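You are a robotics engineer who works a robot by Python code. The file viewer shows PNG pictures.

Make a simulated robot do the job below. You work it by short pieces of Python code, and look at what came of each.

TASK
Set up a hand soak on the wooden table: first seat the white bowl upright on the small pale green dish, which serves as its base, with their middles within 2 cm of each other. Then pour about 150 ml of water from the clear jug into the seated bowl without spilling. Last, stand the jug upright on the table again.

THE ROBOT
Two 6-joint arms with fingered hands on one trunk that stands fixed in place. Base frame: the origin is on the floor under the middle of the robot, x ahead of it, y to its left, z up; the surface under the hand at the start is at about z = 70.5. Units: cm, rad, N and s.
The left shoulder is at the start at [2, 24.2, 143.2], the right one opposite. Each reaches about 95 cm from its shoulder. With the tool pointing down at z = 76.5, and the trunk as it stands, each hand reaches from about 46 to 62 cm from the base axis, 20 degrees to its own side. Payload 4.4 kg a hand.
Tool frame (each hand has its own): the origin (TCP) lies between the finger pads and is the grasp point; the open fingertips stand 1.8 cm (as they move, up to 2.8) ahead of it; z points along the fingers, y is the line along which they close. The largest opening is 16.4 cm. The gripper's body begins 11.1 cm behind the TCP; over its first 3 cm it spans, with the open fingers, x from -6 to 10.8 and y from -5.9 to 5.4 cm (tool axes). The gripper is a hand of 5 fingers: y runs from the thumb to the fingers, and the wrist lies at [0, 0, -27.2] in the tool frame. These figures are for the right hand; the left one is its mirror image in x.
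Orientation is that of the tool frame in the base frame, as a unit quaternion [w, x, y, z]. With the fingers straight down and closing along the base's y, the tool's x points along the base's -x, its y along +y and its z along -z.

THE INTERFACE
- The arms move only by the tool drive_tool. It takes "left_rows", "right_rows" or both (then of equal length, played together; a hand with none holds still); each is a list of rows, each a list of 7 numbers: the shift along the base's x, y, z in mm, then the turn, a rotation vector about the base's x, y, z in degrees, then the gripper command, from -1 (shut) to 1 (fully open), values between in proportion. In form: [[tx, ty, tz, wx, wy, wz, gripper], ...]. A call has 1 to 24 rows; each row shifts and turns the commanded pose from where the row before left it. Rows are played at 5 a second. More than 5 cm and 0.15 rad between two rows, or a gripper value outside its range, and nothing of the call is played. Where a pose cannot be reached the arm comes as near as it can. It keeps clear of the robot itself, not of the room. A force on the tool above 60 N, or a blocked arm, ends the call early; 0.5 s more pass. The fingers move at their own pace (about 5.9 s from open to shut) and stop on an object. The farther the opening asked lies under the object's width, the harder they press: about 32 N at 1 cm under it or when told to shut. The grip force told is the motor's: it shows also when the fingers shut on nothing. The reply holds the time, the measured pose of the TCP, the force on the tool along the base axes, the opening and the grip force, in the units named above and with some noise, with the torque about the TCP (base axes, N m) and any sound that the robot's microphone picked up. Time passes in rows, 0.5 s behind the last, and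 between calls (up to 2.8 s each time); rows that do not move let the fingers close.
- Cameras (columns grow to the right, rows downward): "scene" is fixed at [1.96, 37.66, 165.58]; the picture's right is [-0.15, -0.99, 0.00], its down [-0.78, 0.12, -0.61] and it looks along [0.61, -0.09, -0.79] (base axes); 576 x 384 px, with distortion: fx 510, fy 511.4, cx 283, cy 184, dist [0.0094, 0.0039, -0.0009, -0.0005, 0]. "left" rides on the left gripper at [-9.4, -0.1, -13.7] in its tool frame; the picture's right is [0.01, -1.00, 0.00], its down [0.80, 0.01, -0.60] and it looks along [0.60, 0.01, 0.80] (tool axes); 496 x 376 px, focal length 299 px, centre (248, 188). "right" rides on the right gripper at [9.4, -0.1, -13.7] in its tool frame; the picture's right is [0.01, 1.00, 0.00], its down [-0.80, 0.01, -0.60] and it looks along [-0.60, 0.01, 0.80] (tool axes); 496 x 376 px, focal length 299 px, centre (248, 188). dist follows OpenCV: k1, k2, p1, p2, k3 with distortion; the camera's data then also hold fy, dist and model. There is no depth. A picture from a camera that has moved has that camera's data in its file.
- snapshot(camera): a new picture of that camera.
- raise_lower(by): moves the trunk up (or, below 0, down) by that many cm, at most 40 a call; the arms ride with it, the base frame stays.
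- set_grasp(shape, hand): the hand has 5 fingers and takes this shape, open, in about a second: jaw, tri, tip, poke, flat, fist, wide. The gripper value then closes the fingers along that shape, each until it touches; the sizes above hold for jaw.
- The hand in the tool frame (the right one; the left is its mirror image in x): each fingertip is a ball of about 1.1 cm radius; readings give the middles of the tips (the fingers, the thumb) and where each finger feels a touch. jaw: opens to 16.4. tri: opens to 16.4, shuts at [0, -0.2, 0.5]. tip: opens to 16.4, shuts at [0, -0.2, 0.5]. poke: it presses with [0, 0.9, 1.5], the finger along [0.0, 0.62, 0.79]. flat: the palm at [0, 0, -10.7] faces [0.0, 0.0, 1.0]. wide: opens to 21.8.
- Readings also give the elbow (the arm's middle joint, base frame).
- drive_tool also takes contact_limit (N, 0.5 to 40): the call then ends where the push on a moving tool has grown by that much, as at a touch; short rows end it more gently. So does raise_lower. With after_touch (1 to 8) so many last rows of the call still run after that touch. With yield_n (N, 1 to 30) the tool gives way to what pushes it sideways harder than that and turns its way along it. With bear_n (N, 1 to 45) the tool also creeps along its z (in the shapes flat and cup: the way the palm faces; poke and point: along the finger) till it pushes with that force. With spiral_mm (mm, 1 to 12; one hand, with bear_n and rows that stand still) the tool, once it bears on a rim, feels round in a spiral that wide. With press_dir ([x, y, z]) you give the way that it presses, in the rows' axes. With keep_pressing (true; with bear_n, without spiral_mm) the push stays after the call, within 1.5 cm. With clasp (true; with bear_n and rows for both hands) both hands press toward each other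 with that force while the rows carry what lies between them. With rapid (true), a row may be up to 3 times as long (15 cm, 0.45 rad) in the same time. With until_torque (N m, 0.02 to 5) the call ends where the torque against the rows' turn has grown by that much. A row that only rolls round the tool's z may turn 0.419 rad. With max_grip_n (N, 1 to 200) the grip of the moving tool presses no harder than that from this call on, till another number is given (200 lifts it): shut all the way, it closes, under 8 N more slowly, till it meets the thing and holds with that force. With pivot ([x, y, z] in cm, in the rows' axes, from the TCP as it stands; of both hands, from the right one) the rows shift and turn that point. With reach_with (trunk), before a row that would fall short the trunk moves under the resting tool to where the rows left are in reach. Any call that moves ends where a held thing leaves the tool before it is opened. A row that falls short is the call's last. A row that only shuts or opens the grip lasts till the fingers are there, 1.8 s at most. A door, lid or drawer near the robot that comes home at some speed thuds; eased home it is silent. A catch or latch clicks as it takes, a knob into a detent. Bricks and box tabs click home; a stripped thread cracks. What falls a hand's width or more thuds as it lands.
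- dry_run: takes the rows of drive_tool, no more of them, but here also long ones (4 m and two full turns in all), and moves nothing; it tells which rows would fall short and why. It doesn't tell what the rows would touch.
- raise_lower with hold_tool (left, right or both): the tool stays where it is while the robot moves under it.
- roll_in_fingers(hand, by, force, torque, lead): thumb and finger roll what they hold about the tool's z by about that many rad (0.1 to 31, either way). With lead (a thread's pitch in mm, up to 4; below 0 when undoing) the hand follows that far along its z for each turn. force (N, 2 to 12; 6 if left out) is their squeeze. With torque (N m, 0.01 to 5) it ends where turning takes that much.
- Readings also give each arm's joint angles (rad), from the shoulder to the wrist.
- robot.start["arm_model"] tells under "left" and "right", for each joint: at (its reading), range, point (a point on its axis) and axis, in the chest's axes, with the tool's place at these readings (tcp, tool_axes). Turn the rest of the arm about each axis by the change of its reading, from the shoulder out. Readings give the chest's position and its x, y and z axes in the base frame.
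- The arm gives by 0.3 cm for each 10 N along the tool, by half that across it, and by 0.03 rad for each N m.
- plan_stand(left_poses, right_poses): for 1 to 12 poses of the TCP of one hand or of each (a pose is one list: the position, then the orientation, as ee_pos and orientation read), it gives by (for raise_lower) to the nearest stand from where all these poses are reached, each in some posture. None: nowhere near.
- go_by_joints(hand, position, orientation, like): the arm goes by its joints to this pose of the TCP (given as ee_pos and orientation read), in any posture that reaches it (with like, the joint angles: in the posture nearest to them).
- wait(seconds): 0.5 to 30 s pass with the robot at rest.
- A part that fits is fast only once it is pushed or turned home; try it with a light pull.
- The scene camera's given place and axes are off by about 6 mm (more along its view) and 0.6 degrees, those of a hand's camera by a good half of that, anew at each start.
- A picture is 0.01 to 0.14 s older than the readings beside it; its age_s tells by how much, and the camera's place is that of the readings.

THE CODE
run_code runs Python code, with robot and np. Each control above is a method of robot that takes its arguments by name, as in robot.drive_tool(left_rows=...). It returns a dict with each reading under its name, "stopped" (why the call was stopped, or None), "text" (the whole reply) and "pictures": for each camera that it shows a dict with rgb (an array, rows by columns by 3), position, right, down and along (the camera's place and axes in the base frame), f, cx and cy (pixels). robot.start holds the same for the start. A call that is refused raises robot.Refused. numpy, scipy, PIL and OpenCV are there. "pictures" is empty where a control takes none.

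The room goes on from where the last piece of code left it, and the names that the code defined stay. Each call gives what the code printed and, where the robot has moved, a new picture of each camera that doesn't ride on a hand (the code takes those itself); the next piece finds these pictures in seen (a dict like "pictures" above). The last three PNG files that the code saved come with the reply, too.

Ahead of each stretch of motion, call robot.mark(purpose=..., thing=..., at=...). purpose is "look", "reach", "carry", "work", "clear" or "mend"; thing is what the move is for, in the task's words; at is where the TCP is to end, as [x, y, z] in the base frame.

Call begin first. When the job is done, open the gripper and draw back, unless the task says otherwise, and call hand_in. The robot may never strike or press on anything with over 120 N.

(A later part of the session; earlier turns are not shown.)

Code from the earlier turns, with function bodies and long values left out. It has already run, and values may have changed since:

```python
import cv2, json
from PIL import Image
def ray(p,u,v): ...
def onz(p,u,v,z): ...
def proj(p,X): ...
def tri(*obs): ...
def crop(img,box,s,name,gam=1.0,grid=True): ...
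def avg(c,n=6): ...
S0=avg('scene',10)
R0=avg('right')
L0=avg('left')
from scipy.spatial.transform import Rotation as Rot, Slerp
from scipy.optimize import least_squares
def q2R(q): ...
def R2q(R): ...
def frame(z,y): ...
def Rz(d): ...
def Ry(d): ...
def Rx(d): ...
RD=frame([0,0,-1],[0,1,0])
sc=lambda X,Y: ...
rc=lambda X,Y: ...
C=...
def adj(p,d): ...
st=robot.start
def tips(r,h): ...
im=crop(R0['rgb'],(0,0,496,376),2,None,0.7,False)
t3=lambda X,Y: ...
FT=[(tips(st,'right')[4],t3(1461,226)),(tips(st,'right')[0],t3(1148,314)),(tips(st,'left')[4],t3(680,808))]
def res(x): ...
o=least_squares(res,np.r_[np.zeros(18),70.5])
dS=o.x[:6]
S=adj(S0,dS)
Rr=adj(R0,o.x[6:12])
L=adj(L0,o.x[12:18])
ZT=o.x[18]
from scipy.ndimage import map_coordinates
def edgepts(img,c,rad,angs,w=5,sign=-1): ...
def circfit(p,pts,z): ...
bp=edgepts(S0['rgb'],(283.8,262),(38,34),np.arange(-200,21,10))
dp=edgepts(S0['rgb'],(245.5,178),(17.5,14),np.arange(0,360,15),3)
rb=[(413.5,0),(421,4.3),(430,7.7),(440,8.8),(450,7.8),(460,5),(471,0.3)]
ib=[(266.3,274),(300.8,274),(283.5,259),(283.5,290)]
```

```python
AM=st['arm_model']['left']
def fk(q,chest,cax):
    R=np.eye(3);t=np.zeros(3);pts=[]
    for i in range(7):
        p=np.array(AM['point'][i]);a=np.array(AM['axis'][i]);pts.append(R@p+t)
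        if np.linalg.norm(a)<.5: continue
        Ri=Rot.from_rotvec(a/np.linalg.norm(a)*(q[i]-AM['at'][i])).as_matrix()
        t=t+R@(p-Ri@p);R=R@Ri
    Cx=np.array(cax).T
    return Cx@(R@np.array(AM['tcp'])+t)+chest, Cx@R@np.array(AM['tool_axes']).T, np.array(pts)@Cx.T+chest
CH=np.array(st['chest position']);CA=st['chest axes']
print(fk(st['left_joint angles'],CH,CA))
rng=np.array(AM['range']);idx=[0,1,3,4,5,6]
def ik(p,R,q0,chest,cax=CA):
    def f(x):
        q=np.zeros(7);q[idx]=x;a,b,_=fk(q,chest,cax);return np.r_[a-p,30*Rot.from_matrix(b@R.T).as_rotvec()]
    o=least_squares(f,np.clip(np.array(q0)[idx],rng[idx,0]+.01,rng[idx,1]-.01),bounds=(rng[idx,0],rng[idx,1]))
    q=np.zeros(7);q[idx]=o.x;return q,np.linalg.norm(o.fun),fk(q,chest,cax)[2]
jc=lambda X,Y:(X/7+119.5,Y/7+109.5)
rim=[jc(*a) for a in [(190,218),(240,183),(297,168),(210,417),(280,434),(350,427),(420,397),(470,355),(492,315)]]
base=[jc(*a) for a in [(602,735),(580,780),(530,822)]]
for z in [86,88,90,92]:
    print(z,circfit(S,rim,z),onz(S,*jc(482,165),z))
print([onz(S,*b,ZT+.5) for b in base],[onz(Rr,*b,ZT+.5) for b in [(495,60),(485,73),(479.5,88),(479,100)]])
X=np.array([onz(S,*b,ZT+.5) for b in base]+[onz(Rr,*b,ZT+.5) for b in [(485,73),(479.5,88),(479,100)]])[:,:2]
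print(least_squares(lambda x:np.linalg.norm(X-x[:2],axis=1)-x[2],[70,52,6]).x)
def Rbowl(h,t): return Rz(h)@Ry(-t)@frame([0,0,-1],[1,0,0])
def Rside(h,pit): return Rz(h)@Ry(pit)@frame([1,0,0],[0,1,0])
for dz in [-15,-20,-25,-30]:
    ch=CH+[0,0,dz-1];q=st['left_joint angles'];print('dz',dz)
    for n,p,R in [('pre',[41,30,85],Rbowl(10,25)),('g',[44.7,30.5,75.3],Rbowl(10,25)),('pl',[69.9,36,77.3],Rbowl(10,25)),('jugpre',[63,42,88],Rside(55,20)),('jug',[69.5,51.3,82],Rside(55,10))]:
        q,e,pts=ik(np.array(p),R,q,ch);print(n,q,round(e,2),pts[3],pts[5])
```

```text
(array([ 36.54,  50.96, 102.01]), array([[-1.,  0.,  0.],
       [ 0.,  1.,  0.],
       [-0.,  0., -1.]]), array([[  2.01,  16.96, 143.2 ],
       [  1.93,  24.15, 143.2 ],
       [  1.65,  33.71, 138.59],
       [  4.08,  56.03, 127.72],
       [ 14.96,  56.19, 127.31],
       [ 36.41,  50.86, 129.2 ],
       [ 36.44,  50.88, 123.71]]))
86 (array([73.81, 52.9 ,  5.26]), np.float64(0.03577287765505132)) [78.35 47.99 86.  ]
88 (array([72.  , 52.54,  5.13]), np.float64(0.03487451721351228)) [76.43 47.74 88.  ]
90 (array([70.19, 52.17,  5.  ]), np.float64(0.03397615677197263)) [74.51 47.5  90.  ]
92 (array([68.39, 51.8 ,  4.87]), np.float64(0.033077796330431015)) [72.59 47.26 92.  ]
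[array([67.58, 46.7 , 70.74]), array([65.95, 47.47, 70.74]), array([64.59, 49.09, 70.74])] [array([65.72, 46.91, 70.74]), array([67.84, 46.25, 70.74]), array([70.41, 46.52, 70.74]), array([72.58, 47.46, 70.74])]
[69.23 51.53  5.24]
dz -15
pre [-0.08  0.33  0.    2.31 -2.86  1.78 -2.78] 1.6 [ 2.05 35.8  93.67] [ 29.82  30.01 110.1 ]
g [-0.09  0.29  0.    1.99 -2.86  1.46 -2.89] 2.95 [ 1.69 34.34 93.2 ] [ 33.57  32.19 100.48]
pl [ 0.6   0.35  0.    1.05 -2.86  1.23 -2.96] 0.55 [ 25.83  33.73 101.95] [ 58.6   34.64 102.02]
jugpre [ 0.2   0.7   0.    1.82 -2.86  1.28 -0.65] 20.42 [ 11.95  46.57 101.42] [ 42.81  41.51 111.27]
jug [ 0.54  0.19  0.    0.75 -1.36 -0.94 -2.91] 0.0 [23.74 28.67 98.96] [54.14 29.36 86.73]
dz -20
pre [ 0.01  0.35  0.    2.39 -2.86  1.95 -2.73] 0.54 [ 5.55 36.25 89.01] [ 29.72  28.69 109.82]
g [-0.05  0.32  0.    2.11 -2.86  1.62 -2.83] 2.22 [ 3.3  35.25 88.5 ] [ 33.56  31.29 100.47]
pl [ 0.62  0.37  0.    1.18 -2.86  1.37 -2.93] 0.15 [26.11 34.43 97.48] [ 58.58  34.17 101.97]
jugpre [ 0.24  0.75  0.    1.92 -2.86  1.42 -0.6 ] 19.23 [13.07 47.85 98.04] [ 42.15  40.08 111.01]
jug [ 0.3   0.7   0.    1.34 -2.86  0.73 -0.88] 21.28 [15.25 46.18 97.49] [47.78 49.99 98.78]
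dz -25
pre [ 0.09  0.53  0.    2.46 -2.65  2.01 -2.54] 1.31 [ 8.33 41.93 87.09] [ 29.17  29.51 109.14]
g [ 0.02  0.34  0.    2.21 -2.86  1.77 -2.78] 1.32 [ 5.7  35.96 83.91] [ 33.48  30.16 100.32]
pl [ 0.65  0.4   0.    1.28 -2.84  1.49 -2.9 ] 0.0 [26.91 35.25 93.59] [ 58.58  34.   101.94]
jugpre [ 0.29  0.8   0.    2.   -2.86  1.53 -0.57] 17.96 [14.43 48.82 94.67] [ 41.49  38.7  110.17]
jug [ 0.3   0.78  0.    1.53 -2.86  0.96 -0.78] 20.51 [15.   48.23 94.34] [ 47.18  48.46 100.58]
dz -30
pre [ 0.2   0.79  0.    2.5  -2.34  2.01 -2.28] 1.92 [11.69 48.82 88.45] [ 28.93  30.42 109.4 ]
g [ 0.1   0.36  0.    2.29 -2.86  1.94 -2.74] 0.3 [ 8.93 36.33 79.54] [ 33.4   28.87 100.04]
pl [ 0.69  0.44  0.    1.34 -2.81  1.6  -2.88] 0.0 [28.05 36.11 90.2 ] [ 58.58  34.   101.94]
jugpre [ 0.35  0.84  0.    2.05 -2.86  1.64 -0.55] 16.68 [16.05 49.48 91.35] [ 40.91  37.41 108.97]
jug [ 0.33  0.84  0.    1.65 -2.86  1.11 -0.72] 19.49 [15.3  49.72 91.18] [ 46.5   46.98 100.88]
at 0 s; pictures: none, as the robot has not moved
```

```python
BC=np.array([50.2,31.43]);DC=np.array([75.35,36.87])
def hv(h): return np.array([np.cos(np.radians(h)),np.sin(np.radians(h))])
q0=np.array([0.3,.5,0,1.8,-2.6,1.5,-2.6])
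for dz in [-15,-20,-25]:
  ch=CH+[.4,.5,dz-.6]
  for t in [20,28]:
    for h in [-25,-10,0,10]:
        s=''
        for c,z in [(BC,81),(BC,75.3),(DC,81),(DC,77.3)]:
            q,e,pts=ik(np.r_[c-5.6*hv(h),z],Rbowl(h,t),q0,ch);s+=f' {q[3:]} {e:.1f} |'
        print(dz,t,h,s)
```

```text
-15 20 -25  [ 2.14 -2.35  1.58 -3.  ] 7.8 | [ 2.07 -2.44  1.54 -3.  ] 11.1 | [ 1.4  -2.72  1.47 -3.  ] 16.2 | [ 1.26 -2.86  1.36 -3.  ] 16.8 |
-15 20 -10  [ 2.09 -2.6   1.65 -3.  ] 2.5 | [ 1.99 -2.66  1.55 -3.  ] 5.3 | [ 1.25 -2.81  1.43 -3.  ] 8.6 | [ 1.16 -2.86  1.34 -3.  ] 9.1 |
-15 20 0  [ 2.09 -2.85  1.71 -2.99] 0.0 | [ 1.97 -2.86  1.56 -3.  ] 1.6 | [ 1.16 -2.83  1.41 -3.  ] 3.5 | [ 1.07 -2.86  1.32 -3.  ] 4.0 |
-15 20 10  [ 2.09 -2.86  1.74 -2.83] 1.8 | [ 1.96 -2.86  1.57 -2.89] 2.7 | [ 1.07 -2.86  1.4  -2.94] 0.0 | [ 0.97 -2.86  1.29 -2.97] 0.3 |
-15 28 -25  [ 2.19 -2.36  1.38 -3.  ] 7.6 | [ 2.12 -2.44  1.36 -3.  ] 11.0 | [ 1.48 -2.7   1.35 -3.  ] 15.6 | [ 1.36 -2.83  1.25 -3.  ] 16.4 |
-15 28 -10  [ 2.14 -2.61  1.47 -3.  ] 2.6 | [ 2.04 -2.66  1.38 -3.  ] 5.5 | [ 1.36 -2.8   1.31 -3.  ] 8.0 | [ 1.26 -2.86  1.22 -3.  ] 8.6 |
-15 28 0  [ 2.15 -2.86  1.53 -3.  ] 0.3 | [ 2.02 -2.86  1.39 -3.  ] 2.2 | [ 1.28 -2.84  1.3  -3.  ] 2.9 | [ 1.19 -2.86  1.2  -3.  ] 3.4 |
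-15 28 10  [ 2.15 -2.86  1.56 -2.84] 2.8 | [ 2.01 -2.86  1.38 -2.91] 3.6 | [ 1.22 -2.86  1.3  -2.93] 0.8 | [ 1.13 -2.86  1.19 -2.95] 1.1 |
-20 20 -25  [ 2.18 -2.28  1.63 -3.  ] 5.0 | [ 2.14 -2.36  1.58 -3.  ] 8.2 | [ 1.51 -2.59  1.57 -3.  ] 15.1 | [ 1.44 -2.68  1.5  -3.  ] 15.9 |
-20 20 -10  [ 2.15 -2.59  1.77 -3.  ] 0.1 | [ 2.07 -2.61  1.64 -3.  ] 2.9 | [ 1.35 -2.72  1.54 -3.  ] 7.8 | [ 1.28 -2.79  1.46 -3.  ] 8.4 |
-20 20 0  [ 2.18 -2.76  1.84 -2.9 ] 0.0 | [ 2.07 -2.86  1.69 -3.  ] 0.0 | [ 1.24 -2.77  1.52 -3.  ] 2.8 | [ 1.18 -2.82  1.44 -3.  ] 3.3 |
-20 20 10  [ 2.18 -2.86  1.89 -2.78] 0.9 | [ 2.07 -2.86  1.72 -2.83] 1.9 | [ 1.17 -2.84  1.52 -2.92] 0.0 | [ 1.1  -2.86  1.43 -2.94] 0.0 |
-20 28 -25  [ 2.22 -2.29  1.41 -3.  ] 4.6 | [ 2.18 -2.37  1.38 -3.  ] 8.0 | [ 1.58 -2.57  1.44 -3.  ] 14.3 | [ 1.51 -2.66  1.38 -3.  ] 15.3 |
-20 28 -10  [ 2.21 -2.6   1.57 -3.  ] 0.0 | [ 2.13 -2.61  1.46 -3.  ] 2.9 | [ 1.45 -2.7   1.42 -3.  ] 7.0 | [ 1.38 -2.78  1.34 -3.  ] 7.8 |
-20 28 0  [ 2.25 -2.81  1.67 -2.92] 0.0 | [ 2.13 -2.86  1.51 -3.  ] 0.5 | [ 1.36 -2.77  1.41 -3.  ] 2.1 | [ 1.3  -2.82  1.33 -3.  ] 2.7 |
-20 28 10  [ 2.25 -2.86  1.72 -2.78] 2.0 | [ 2.13 -2.86  1.54 -2.85] 2.9 | [ 1.33 -2.86  1.43 -2.9 ] 0.3 | [ 1.25 -2.86  1.33 -2.92] 0.7 |
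-25 20 -25  [ 2.19 -2.21  1.69 -3.  ] 2.3 | [ 2.18 -2.29  1.63 -3.  ] 5.4 | [ 1.57 -2.49  1.64 -3.  ] 13.9 | [ 1.53 -2.56  1.59 -3.  ] 14.8 |
-25 20 -10  [ 2.22 -2.46  1.85 -2.88] 0.0 | [ 2.14 -2.59  1.75 -3.  ] 0.4 | [ 1.41 -2.64  1.64 -3.  ] 6.9 | [ 1.37 -2.7   1.57 -3.  ] 7.5 |
-25 20 0  [ 2.25 -2.64  1.96 -2.79] 0.0 | [ 2.17 -2.77  1.83 -2.91] 0.0 | [ 1.3  -2.72  1.63 -3.  ] 2.1 | [ 1.26 -2.76  1.55 -3.  ] 2.6 |
-25 20 10  [ 2.26 -2.81  2.01 -2.71] 0.7 | [ 2.17 -2.86  1.87 -2.79] 1.0 | [ 1.25 -2.8   1.63 -2.9 ] 0.0 | [ 1.2  -2.83  1.55 -2.92] 0.0 |
-25 28 -25  [ 2.24 -2.2   1.44 -3.  ] 1.8 | [ 2.22 -2.3   1.41 -3.  ] 5.0 | [ 1.64 -2.47  1.52 -3.  ] 13.0 | [ 1.6  -2.54  1.46 -3.  ] 14.0 |
-25 28 -10  [ 2.29 -2.48  1.65 -2.86] 0.0 | [ 2.2  -2.6   1.55 -3.  ] 0.3 | [ 1.51 -2.62  1.51 -3.  ] 6.0 | [ 1.47 -2.68  1.45 -3.  ] 6.8 |
-25 28 0  [ 2.33 -2.71  1.8  -2.8 ] 0.0 | [ 2.24 -2.83  1.65 -2.94] 0.0 | [ 1.42 -2.71  1.51 -3.  ] 1.2 | [ 1.38 -2.76  1.44 -3.  ] 1.9 |
-25 28 10  [ 2.34 -2.86  1.89 -2.73] 0.9 | [ 2.24 -2.86  1.7  -2.79] 2.1 | [ 1.41 -2.85  1.54 -2.87] 0.0 | [ 1.35 -2.86  1.46 -2.89] 0.2 |
at 0 s; pictures: none, as the robot has not moved
```

```python
HP=np.array([[x,y,z] for x in(-5.4,5.4) for y,z in[(10.5,1),(8,-5),(5,-11)]]+[[0,-11,1],[0,-8.5,-5],[-11,0,-13.7],[0,0,-20]])
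Rr0=q2R(st['right_orientation']);RHP=np.array(st['right_ee_pos'])+(HP*[-1,1,1])@Rr0.T
wr=np.array(st['right_ee_pos'])+[0,0,27.2];RA=np.array([wr+(np.array(st['right_elbow'])-wr)*s for s in np.linspace(0,1,8)])
ch=CH+[.47,.58,-.63];qs=np.array(st['left_joint angles'])
qB=np.array([0.3,.5,0,1.8,.3,-1.5,.2])
for p,R in [([43,31.4,103],Rbowl(0,25)),([50,34,106],Rbowl(0,45)),([54,37,110],Rbowl(0,55)),([57,40,114],Rbowl(0,65)),([52,38,107],Rbowl(0,45))]:
    q,e,pts=ik(np.array(p),R,qB,ch);print(p,q,round(e,2))
    a=np.array(st['left_ee_pos']);b=np.array(p);dev=0;dm=99;tr=[]
    for s in np.linspace(0,1,21):
        pp,RR,pts=fk(qs+(q-qs)*s,ch,CA);t=np.clip((pp-a)@(b-a)/((b-a)@(b-a)),0,1);dev=max(dev,np.linalg.norm(pp-a-t*(b-a)))
        H=pp+HP@RR.T;dm=min(dm,np.linalg.norm(H[:,None]-RHP,axis=2).min(),np.linalg.norm(H[:,None]-RA,axis=2).min()-6);tr.append(pp)
    print('dev',dev,'dmin',dm,np.array(tr)[::4])
```

```text
[43, 31.4, 103] [-0.02  0.42  0.    2.3   0.39 -1.79  0.28] 0.0
dev 36.390879017352006 dmin 8.318229912088738 [[ 37.01  51.54 101.38]
 [ 50.12  29.43 111.31]
 [ 57.51  27.38 130.45]
 [ 60.55  39.83 133.02]
 [ 57.08  43.14 116.95]
 [ 43.    31.4  103.  ]]
[50, 34, 106] [-0.09  0.52  0.    2.26  0.35 -1.32  0.31] 0.0
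dev 27.90281035465947 dmin 9.811453558809687 [[ 37.01  51.54 101.38]
 [ 47.67  30.54 108.96]
 [ 54.77  25.33 126.  ]
 [ 59.18  34.74 132.34]
 [ 58.93  41.26 121.37]
 [ 50.    34.   106.  ]]
[54, 37, 110] [-0.09  0.67  0.    2.21  0.38 -1.08  0.41] 0.0
dev 23.382046257557718 dmin 10.561179010782054 [[ 37.01  51.54 101.38]
 [ 46.65  31.76 108.32]
 [ 53.57  25.32 124.33]
 [ 58.66  32.81 132.53]
 [ 60.17  40.55 124.95]
 [ 54.    37.   110.  ]]
[57, 40, 114] [-0.1   0.8   0.    2.15  0.35 -0.83  0.52] 0.0
dev 19.56000987396125 dmin 10.497140444799438 [[ 37.01  51.54 101.38]
 [ 45.54  33.17 107.42]
 [ 52.16  25.78 121.98]
 [ 57.63  31.26 131.46]
 [ 60.46  39.71 127.41]
 [ 57.    40.   114.  ]]
[52, 38, 107] [-0.06  0.72  0.    2.18  0.49 -1.23  0.39] 0.0
dev 27.01353508538051 dmin 11.004766256717533 [[ 37.01  51.54 101.38]
 [ 47.44  31.79 109.16]
 [ 54.93  26.68 125.78]
 [ 60.14  35.72 132.61]
 [ 60.65  43.14 122.58]
 [ 52.    38.   107.  ]]
at 0 s; pictures: none, as the robot has not moved
```

```python
def posik(p,w,ch):
    def f(x): return fk(np.array([x[0],x[1],0,x[2],*w]),ch,CA)[0]-p
    o=least_squares(f,[-.3,.6,2.]);return np.array([o.x[0],o.x[1],0,o.x[2],*w])
for p,w in [([42,38,103],(0,-.6,.2)),([42,38,103],(0,-.4,0)),([44,36,103],(0.1,-.8,.2)),([44,34,103],(0.2,-1.0,.2)),([44,38,103],(-.3,-.4,-.2)),([44,38,103],(0.3,-.4,-.6))]:
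    q=posik(np.array(p),w,ch);pp,RR,pts=fk(q,ch,CA);print(p,q,'elbow',pts[3],'wrist',pts[5],'z',RR[:,2],'y',RR[:,1])
    a=np.array(st['left_ee_pos']);b=np.array(p);dev=0;dm=99;tr=[];zm=999
    for s in np.linspace(0,1,21):
        pp,RR,pts=fk(qs+(q-qs)*s,ch,CA);t=np.clip((pp-a)@(b-a)/((b-a)@(b-a)),0,1);dev=max(dev,np.linalg.norm(pp-a-t*(b-a)))
        H=pp+HP@RR.T;zm=min(zm,H[:,2].min());dm=min(dm,np.linalg.norm(H[:,None]-RHP,axis=2).min(),np.linalg.norm(H[:,None]-RA,axis=2).min()-6);tr.append(pp)
    print('dev',dev,'dmin',dm,'zmin',zm,np.array(tr)[::4].round(0).tolist())
```

```text
[42, 38, 103] [-0.57  0.37  0.    2.28  0.   -0.6   0.2 ] elbow [-15.07  36.33 113.65] wrist [ 17.65  34.62 114.63] z [ 0.9   0.12 -0.43] y [ 0.44 -0.14  0.89]
dev 20.988224354561552 dmin 11.44200389218951 zmin 92.826617264986 [[37.0, 52.0, 101.0], [41.0, 32.0, 102.0], [45.0, 23.0, 113.0], [49.0, 27.0, 119.0], [49.0, 36.0, 115.0], [42.0, 38.0, 103.0]]
[42, 38, 103] [-0.6   0.38  0.    2.22  0.   -0.4   0.  ] elbow [-16.15  36.53 114.38] wrist [ 16.55  35.7  112.29] z [ 0.94  0.08 -0.34] y [ 0.35 -0.35  0.87]
dev 19.26548194251874 dmin 12.50967837105968 zmin 93.10784194532083 [[37.0, 52.0, 101.0], [40.0, 33.0, 101.0], [43.0, 23.0, 110.0], [47.0, 26.0, 117.0], [47.0, 35.0, 114.0], [42.0, 38.0, 103.0]]
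[44, 36, 103] [-0.47  0.36  0.    2.3   0.1  -0.8   0.2 ] elbow [-11.59  36.3  111.91] wrist [ 20.71  33.64 116.84] z [ 0.86  0.09 -0.51] y [ 0.51 -0.04  0.86]
dev 22.583842079838924 dmin 9.530219633504778 zmin 93.06344608299099 [[37.0, 52.0, 101.0], [43.0, 31.0, 104.0], [48.0, 23.0, 116.0], [52.0, 29.0, 123.0], [51.0, 38.0, 116.0], [44.0, 36.0, 103.0]]
[44, 34, 103] [-0.4   0.38  0.    2.34  0.2  -1.    0.2 ] elbow [ -9.18  37.37 111.39] wrist [ 22.32  33.17 119.4 ] z [ 0.8   0.03 -0.6 ] y [ 0.6  -0.01  0.8 ]
dev 24.780285820149313 dmin 8.94020379575985 zmin 93.62508331763651 [[37.0, 52.0, 101.0], [44.0, 30.0, 105.0], [49.0, 23.0, 119.0], [53.0, 31.0, 126.0], [52.0, 38.0, 117.0], [44.0, 34.0, 103.0]]
[44, 38, 103] [-0.54  0.15  0.    2.17 -0.3  -0.4  -0.2 ] elbow [-13.96  28.75 111.11] wrist [ 18.7   31.5  110.55] z [ 0.93  0.24 -0.28] y [ 0.37 -0.56  0.74]
dev 19.180099906208653 dmin 9.142824624230158 zmin 92.87107866724136 [[37.0, 52.0, 101.0], [41.0, 32.0, 101.0], [45.0, 22.0, 109.0], [49.0, 25.0, 116.0], [49.0, 34.0, 114.0], [44.0, 38.0, 103.0]]
[44, 38, 103] [-0.54  0.59  0.    2.17  0.3  -0.4  -0.6 ] elbow [-13.41  43.43 116.62] wrist [ 19.    39.6  113.59] z [ 0.92 -0.06 -0.39] y [ 0.2  -0.78  0.6 ]
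dev 19.6433026120265 dmin 12.314422584372451 zmin 94.79327068879304 [[37.0, 52.0, 101.0], [40.0, 33.0, 103.0], [44.0, 24.0, 113.0], [48.0, 28.0, 119.0], [49.0, 36.0, 115.0], [44.0, 38.0, 103.0]]
at 0 s; pictures: none, as the robot has not moved
```

```python
def torows(poses,p0,R0_,g):
    rows=[];g=np.broadcast_to(g,(len(poses),))
    for (p,R),gg in zip(poses,g):
        rows.append([*map(float,(np.array(p)-p0)*10),*map(float,np.degrees(Rot.from_matrix(R@R0_.T).as_rotvec())),float(gg)]);p0=np.array(p);R0_=R
    return rows
orth=lambda R:Rot.from_matrix(R).as_matrix()
pS=np.array(st['left_ee_pos']);RS=q2R(st['left_orientation'])
pE=np.array([42.0,30.7,103.]);RE=Rbowl(5,24)
qe,e,_=ik(pE,RE,qB,ch);print(qe,e)
poses=[];QQ=[]
for s in np.linspace(0,1,201):
    w=qs[4:]+(qe[4:]-qs[4:])*s;p=pS+(pE-pS)*s+np.array([7,0,0])*np.sin(np.pi*s)
    q=posik(p,w,ch);pp,RR,pts=fk(q,ch,CA);poses.append((p,orth(RR)));QQ.append(q)
    if s*200%20<1e-6:
        H=pp+HP@RR.T;print(q,pts[3],pts[5],round(H[:,2].min(),1),round(np.linalg.norm(H[:,None]-RHP,axis=2).min(),1))
ang=np.r_[0,np.cumsum([Rot.from_matrix(b[1]@a[1].T).magnitude() for a,b in zip(poses,poses[1:])])];print(ang[-1])
print(robot.dry_run(left_rows=torows(poses[10::10]+[(pE,Rbowl(25,24))],pS,RS,1))['text'])
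print(robot.dry_run(left_rows=torows(poses[10::10],pS,RS,1)))
```

```text
[-0.02  0.33  0.    2.33  0.28 -1.87  0.3 ] 4.058179105633791e-12
[-0.04  1.12  0.    1.85 -2.02  1.65 -1.33] [  4.55  56.61 127.09] [ 36.88  51.43 128.57] 100.3 32.9
[-0.15  1.23  0.    1.83 -1.79  1.3  -1.17] [  2.13  58.11 130.51] [ 34.58  54.34 127.8 ] 97.5 28.0
[-0.27  1.27  0.    1.8  -1.56  0.95 -1.  ] [ -0.45  58.47 131.9 ] [ 31.53  56.7  124.95] 94.8 25.0
[-0.39  1.19  0.    1.81 -1.33  0.6  -0.84] [ -4.07  57.31 129.96] [ 27.02  56.75 119.58] 93.0 26.4
[-0.48  0.89  0.    1.86 -1.1   0.24 -0.68] [ -9.39  51.64 122.45] [ 21.53  51.34 111.55] 90.7 26.7
[-0.49  0.38  0.    1.96 -0.87 -0.11 -0.51] [-12.37  37.06 112.56] [ 19.75  38.25 106.12] 93.5 16.6
[-0.44  0.01  0.    2.09 -0.64 -0.46 -0.35] [ -9.98  24.63 109.19] [ 22.57  28.54 109.33] 96.6 15.0
[-0.38 -0.06  0.    2.22 -0.41 -0.81 -0.19] [ -7.56  22.1  108.53] [ 24.29  26.56 114.88] 93.9 13.8
[-0.3   0.05  0.    2.32 -0.18 -1.17 -0.03] [ -5.47  26.16 107.95] [ 25.1   27.8  119.67] 93.9 13.6
[-0.19  0.21  0.    2.37  0.05 -1.52  0.14] [ -1.54  32.16 108.08] [ 26.96  29.2  123.99] 95.2 12.6
[-0.02  0.33  0.    2.33  0.28 -1.87  0.3 ] [  4.92  36.13 109.03] [ 30.99  29.74 127.85] 97.6 11.6
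5.3175530715164605
every row is in reach
left fingertips at the last pose, as now bent (base frame): [[51.6, 30.3, 106.4], [50.4, 32.9, 106.4], [49.2, 35.5, 106.4], [48.0, 38.1, 106.4], [34.0, 26.8, 99.0]]
{'stopped': None, 'text': 'every row is in reach\nleft fingertips at the last pose, as now bent (base frame): [[51.0, 27.0, 106.4], [50.7, 29.9, 106.4], [50.5, 32.7, 106.4], [50.2, 35.6, 106.4], [33.2, 29.8, 99.0]]', 'every row is in reach': '', 'left fingertips at the last pose, as now bent (base frame)': [[51.0, 27.0, 106.4], [50.7, 29.9, 106.4], [50.5, 32.7, 106.4], [50.2, 35.6, 106.4], [33.2, 29.8, 99.0]], 'pictures': {}}
at 0 s; pictures: scene
```

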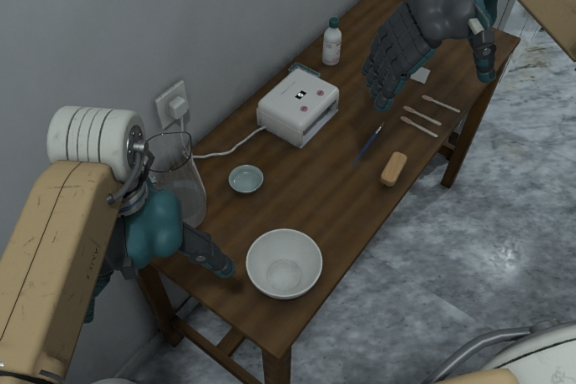

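```python
chk=robot.dry_run(left_rows=torows([(pE,Rbowl(25,24))],pS,RS,1))['text'];print(chk)
N=38
ss=np.interp(np.linspace(0,ang[-1],N+1)[1:],ang,np.linspace(0,1,201))
sl=Slerp(np.linspace(0,1,201),Rot.from_matrix([R for p,R in poses]))
path1=[(pS+(pE-pS)*s+np.array([7,0,0])*np.sin(np.pi*s),sl(s).as_matrix()) for s in ss]
CMD=[pS.copy(),RS.copy()]
def show(r):
    print('stopped',r['stopped'],'t',r['t'])
    for k in ['ee_pos','orientation','contact_force','wrist_torque','finger_gap','grip_force','joint angles','elbow']: print(' ',k,r.get('left_'+k))
    print('  chest',r.get('chest position'),'right',r.get('right_ee_pos'))
    for k in r:
        if any(w in k for w in('touch','sound','mean','feel')): print(' ',k,r[k])
def go(ps,g,**kw):
    global last
    r=robot.drive_tool(left_rows=torows(ps,CMD[0],CMD[1],g),**kw)
    if r['stopped']: CMD[:]=[np.array(r['left_ee_pos']),q2R(r['left_orientation'])]
    else: CMD[:]=[np.array(ps[-1][0],float),ps[-1][1]]
    last=r;show(r)
    print('  err',np.array(r['left_ee_pos'])-ps[-1][0],np.degrees(Rot.from_matrix(q2R(r['left_orientation'])@ps[-1][1].T).as_rotvec()))
    return r
if 'every row is in reach' not in chk:
    robot.mark(purpose='reach',thing='white bowl',at=[44.7,31,75.3])
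    r=go(path1[:24],1)
    S1=adj(avg('scene',10),dS);L1=avg('left')
    crop(S1['rgb'],(110,110,240,250),7,'a.png',0.6)
    crop(L1['rgb'],(0,0,496,376),2,'b.png',0.7,False)
```

```text
left hand would fall short: row 1 (row 1: joint 4, 5 at its end (1 is at the shoulder); short by 5.5 cm and 0.297 rad; another posture of the arm reaches the last pose; with reach_with the robot looks for a place from which the rows are in reach)
left fingertips at the last pose, as now bent (base frame): [[51.7, 30.3, 106.4], [50.4, 32.9, 106.4], [49.2, 35.4, 106.4], [48.0, 38.1, 106.4], [34.0, 26.8, 99.0]]
stopped None t 6.0
  ee_pos [46.46, 40.33, 102.43]
  orientation [-0.07, 0.756, 0.079, 0.645]
  contact_force [0.3, -1.0, 0.7]
  wrist_torque [-0.03, 0.0, -0.02]
  finger_gap 16.42
  grip_force 0.0
  joint angles [-0.483, 0.26, 0.0, 1.99, -0.819, -0.201, -0.475]
  elbow [-12.77, 32.46, 111.63]
  chest [0.69, 0.46, 142.99] right [62.32, 5.19, 109.75]
  err [-0.15 -0.26  0.2 ] [0.11 0.53 0.05]
at 6 s; pictures: scene, a.png, b.png
```

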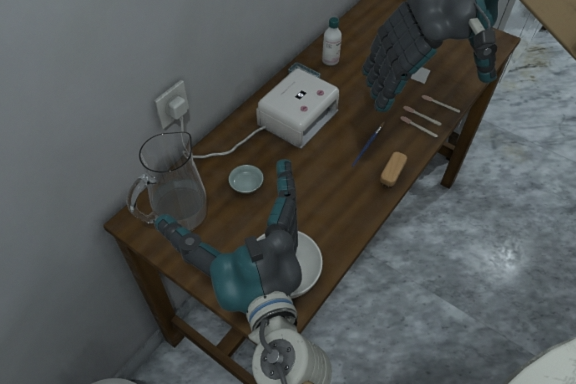

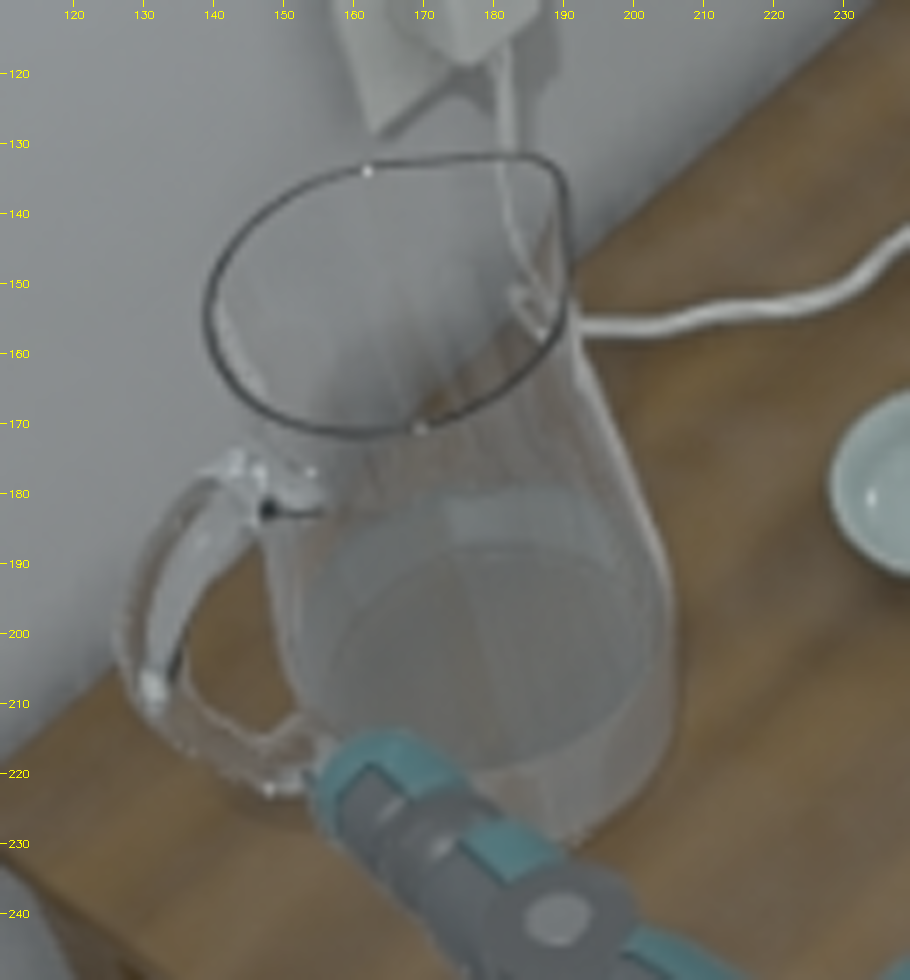

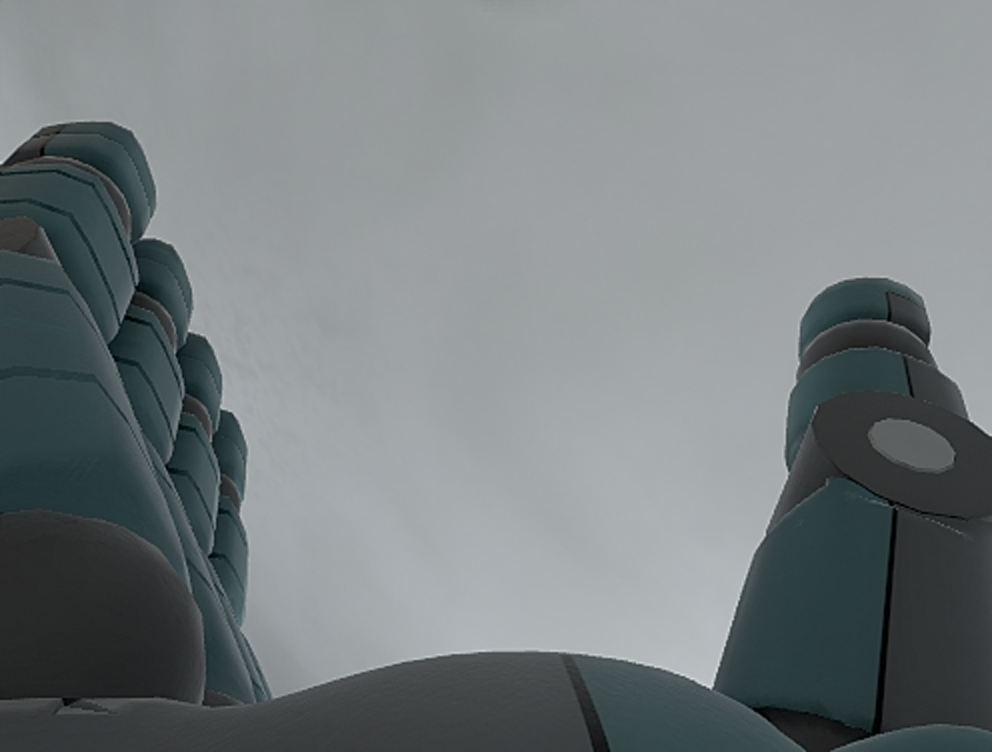

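```python
FT.append((tips(last,'left')[4],(164.5,219.5)))
print(proj(S1,tips(last,'left')))
r=go(path1[24:36],1)
S2=adj(avg('scene',10),dS);L2=avg('left',10);r2=r
crop(S2['rgb'],(110,110,240,250),7,'a.png',0.6)
crop(L2['rgb'],(0,0,496,376),3,'b.png',0.7,False)
```

```text
[[286.63 206.81]
 [285.89 194.05]
 [285.02 181.41]
 [284.35 167.17]
 [164.7  224.05]]
stopped None t 9.1
  ee_pos [43.57, 32.66, 103.09]
  orientation [0.192, 0.645, 0.687, 0.274]
  contact_force [0.2, 0.6, 0.8]
  wrist_torque [0.03, -0.03, 0.01]
  finger_gap 16.42
  grip_force 0.1
  joint angles [-0.202, 0.215, 0.0, 2.374, 0.047, -1.499, 0.136]
  elbow [-2.97, 31.58, 108.66]
  chest [0.66, 0.29, 143.05] right [62.3, 5.2, 109.74]
  err [-0.15 -0.19  0.26] [-0.31  0.22 -0.24]
at 9 s; pictures: scene, a.png, b.png
```

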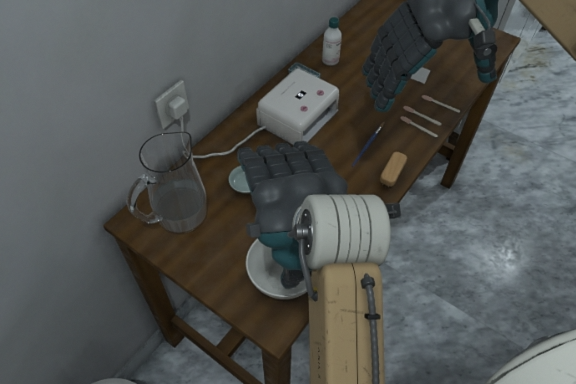

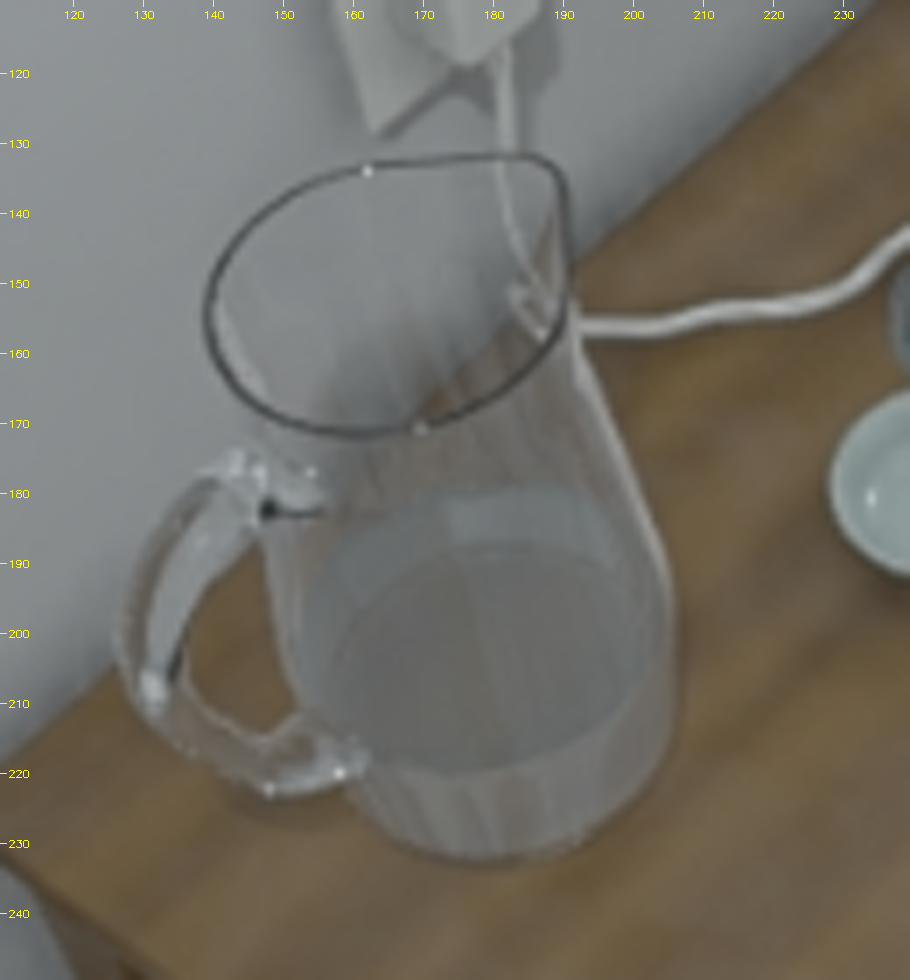

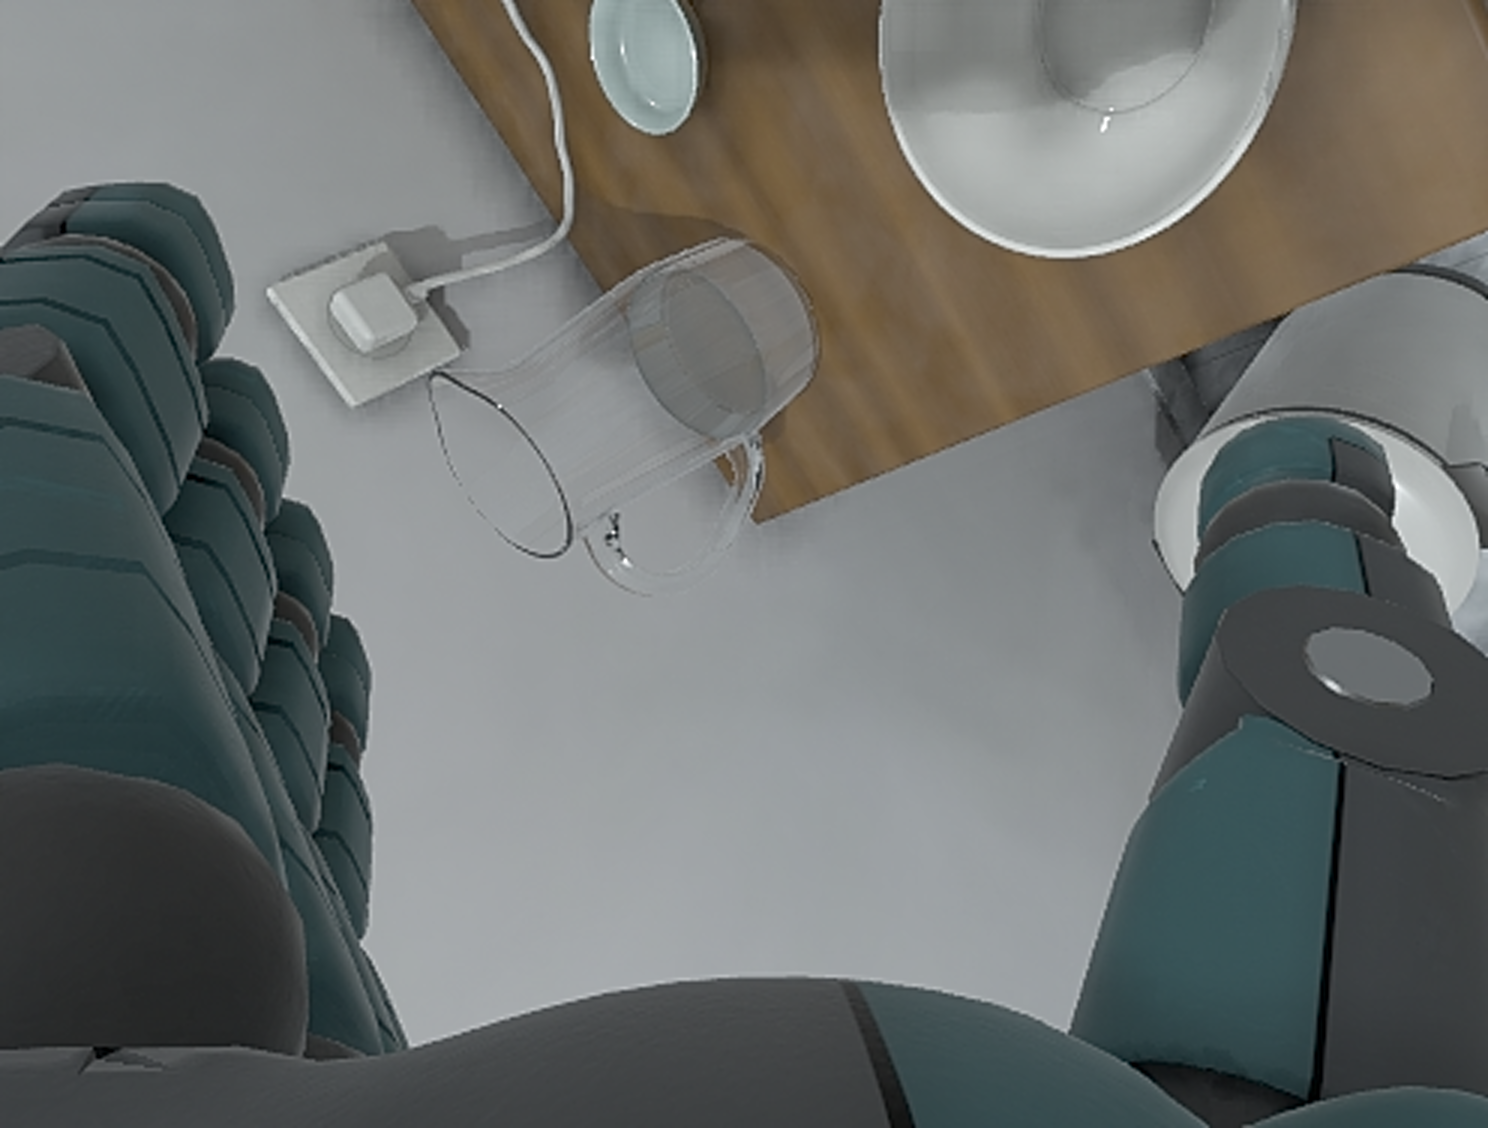

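```python
def stretch(img,box,s,name,lo=None,hi=None):
    x0,y0,x1,y1=box;a=img[y0:y1,x0:x1];lo=np.percentile(a,.5) if lo is None else lo;hi=np.percentile(a,99.8) if hi is None else hi
    return crop((img-lo)/(hi-lo)*255,box,s,name)
stretch(L2['rgb'],(130,65,290,210),8,'a.png')
stretch(S2['rgb'],(95,70,225,245),7,'b.png')
stretch(L2['rgb'],(180,0,260,60),10,'c.png')
```

```text
at 9 s; pictures: a.png, b.png, c.png
```

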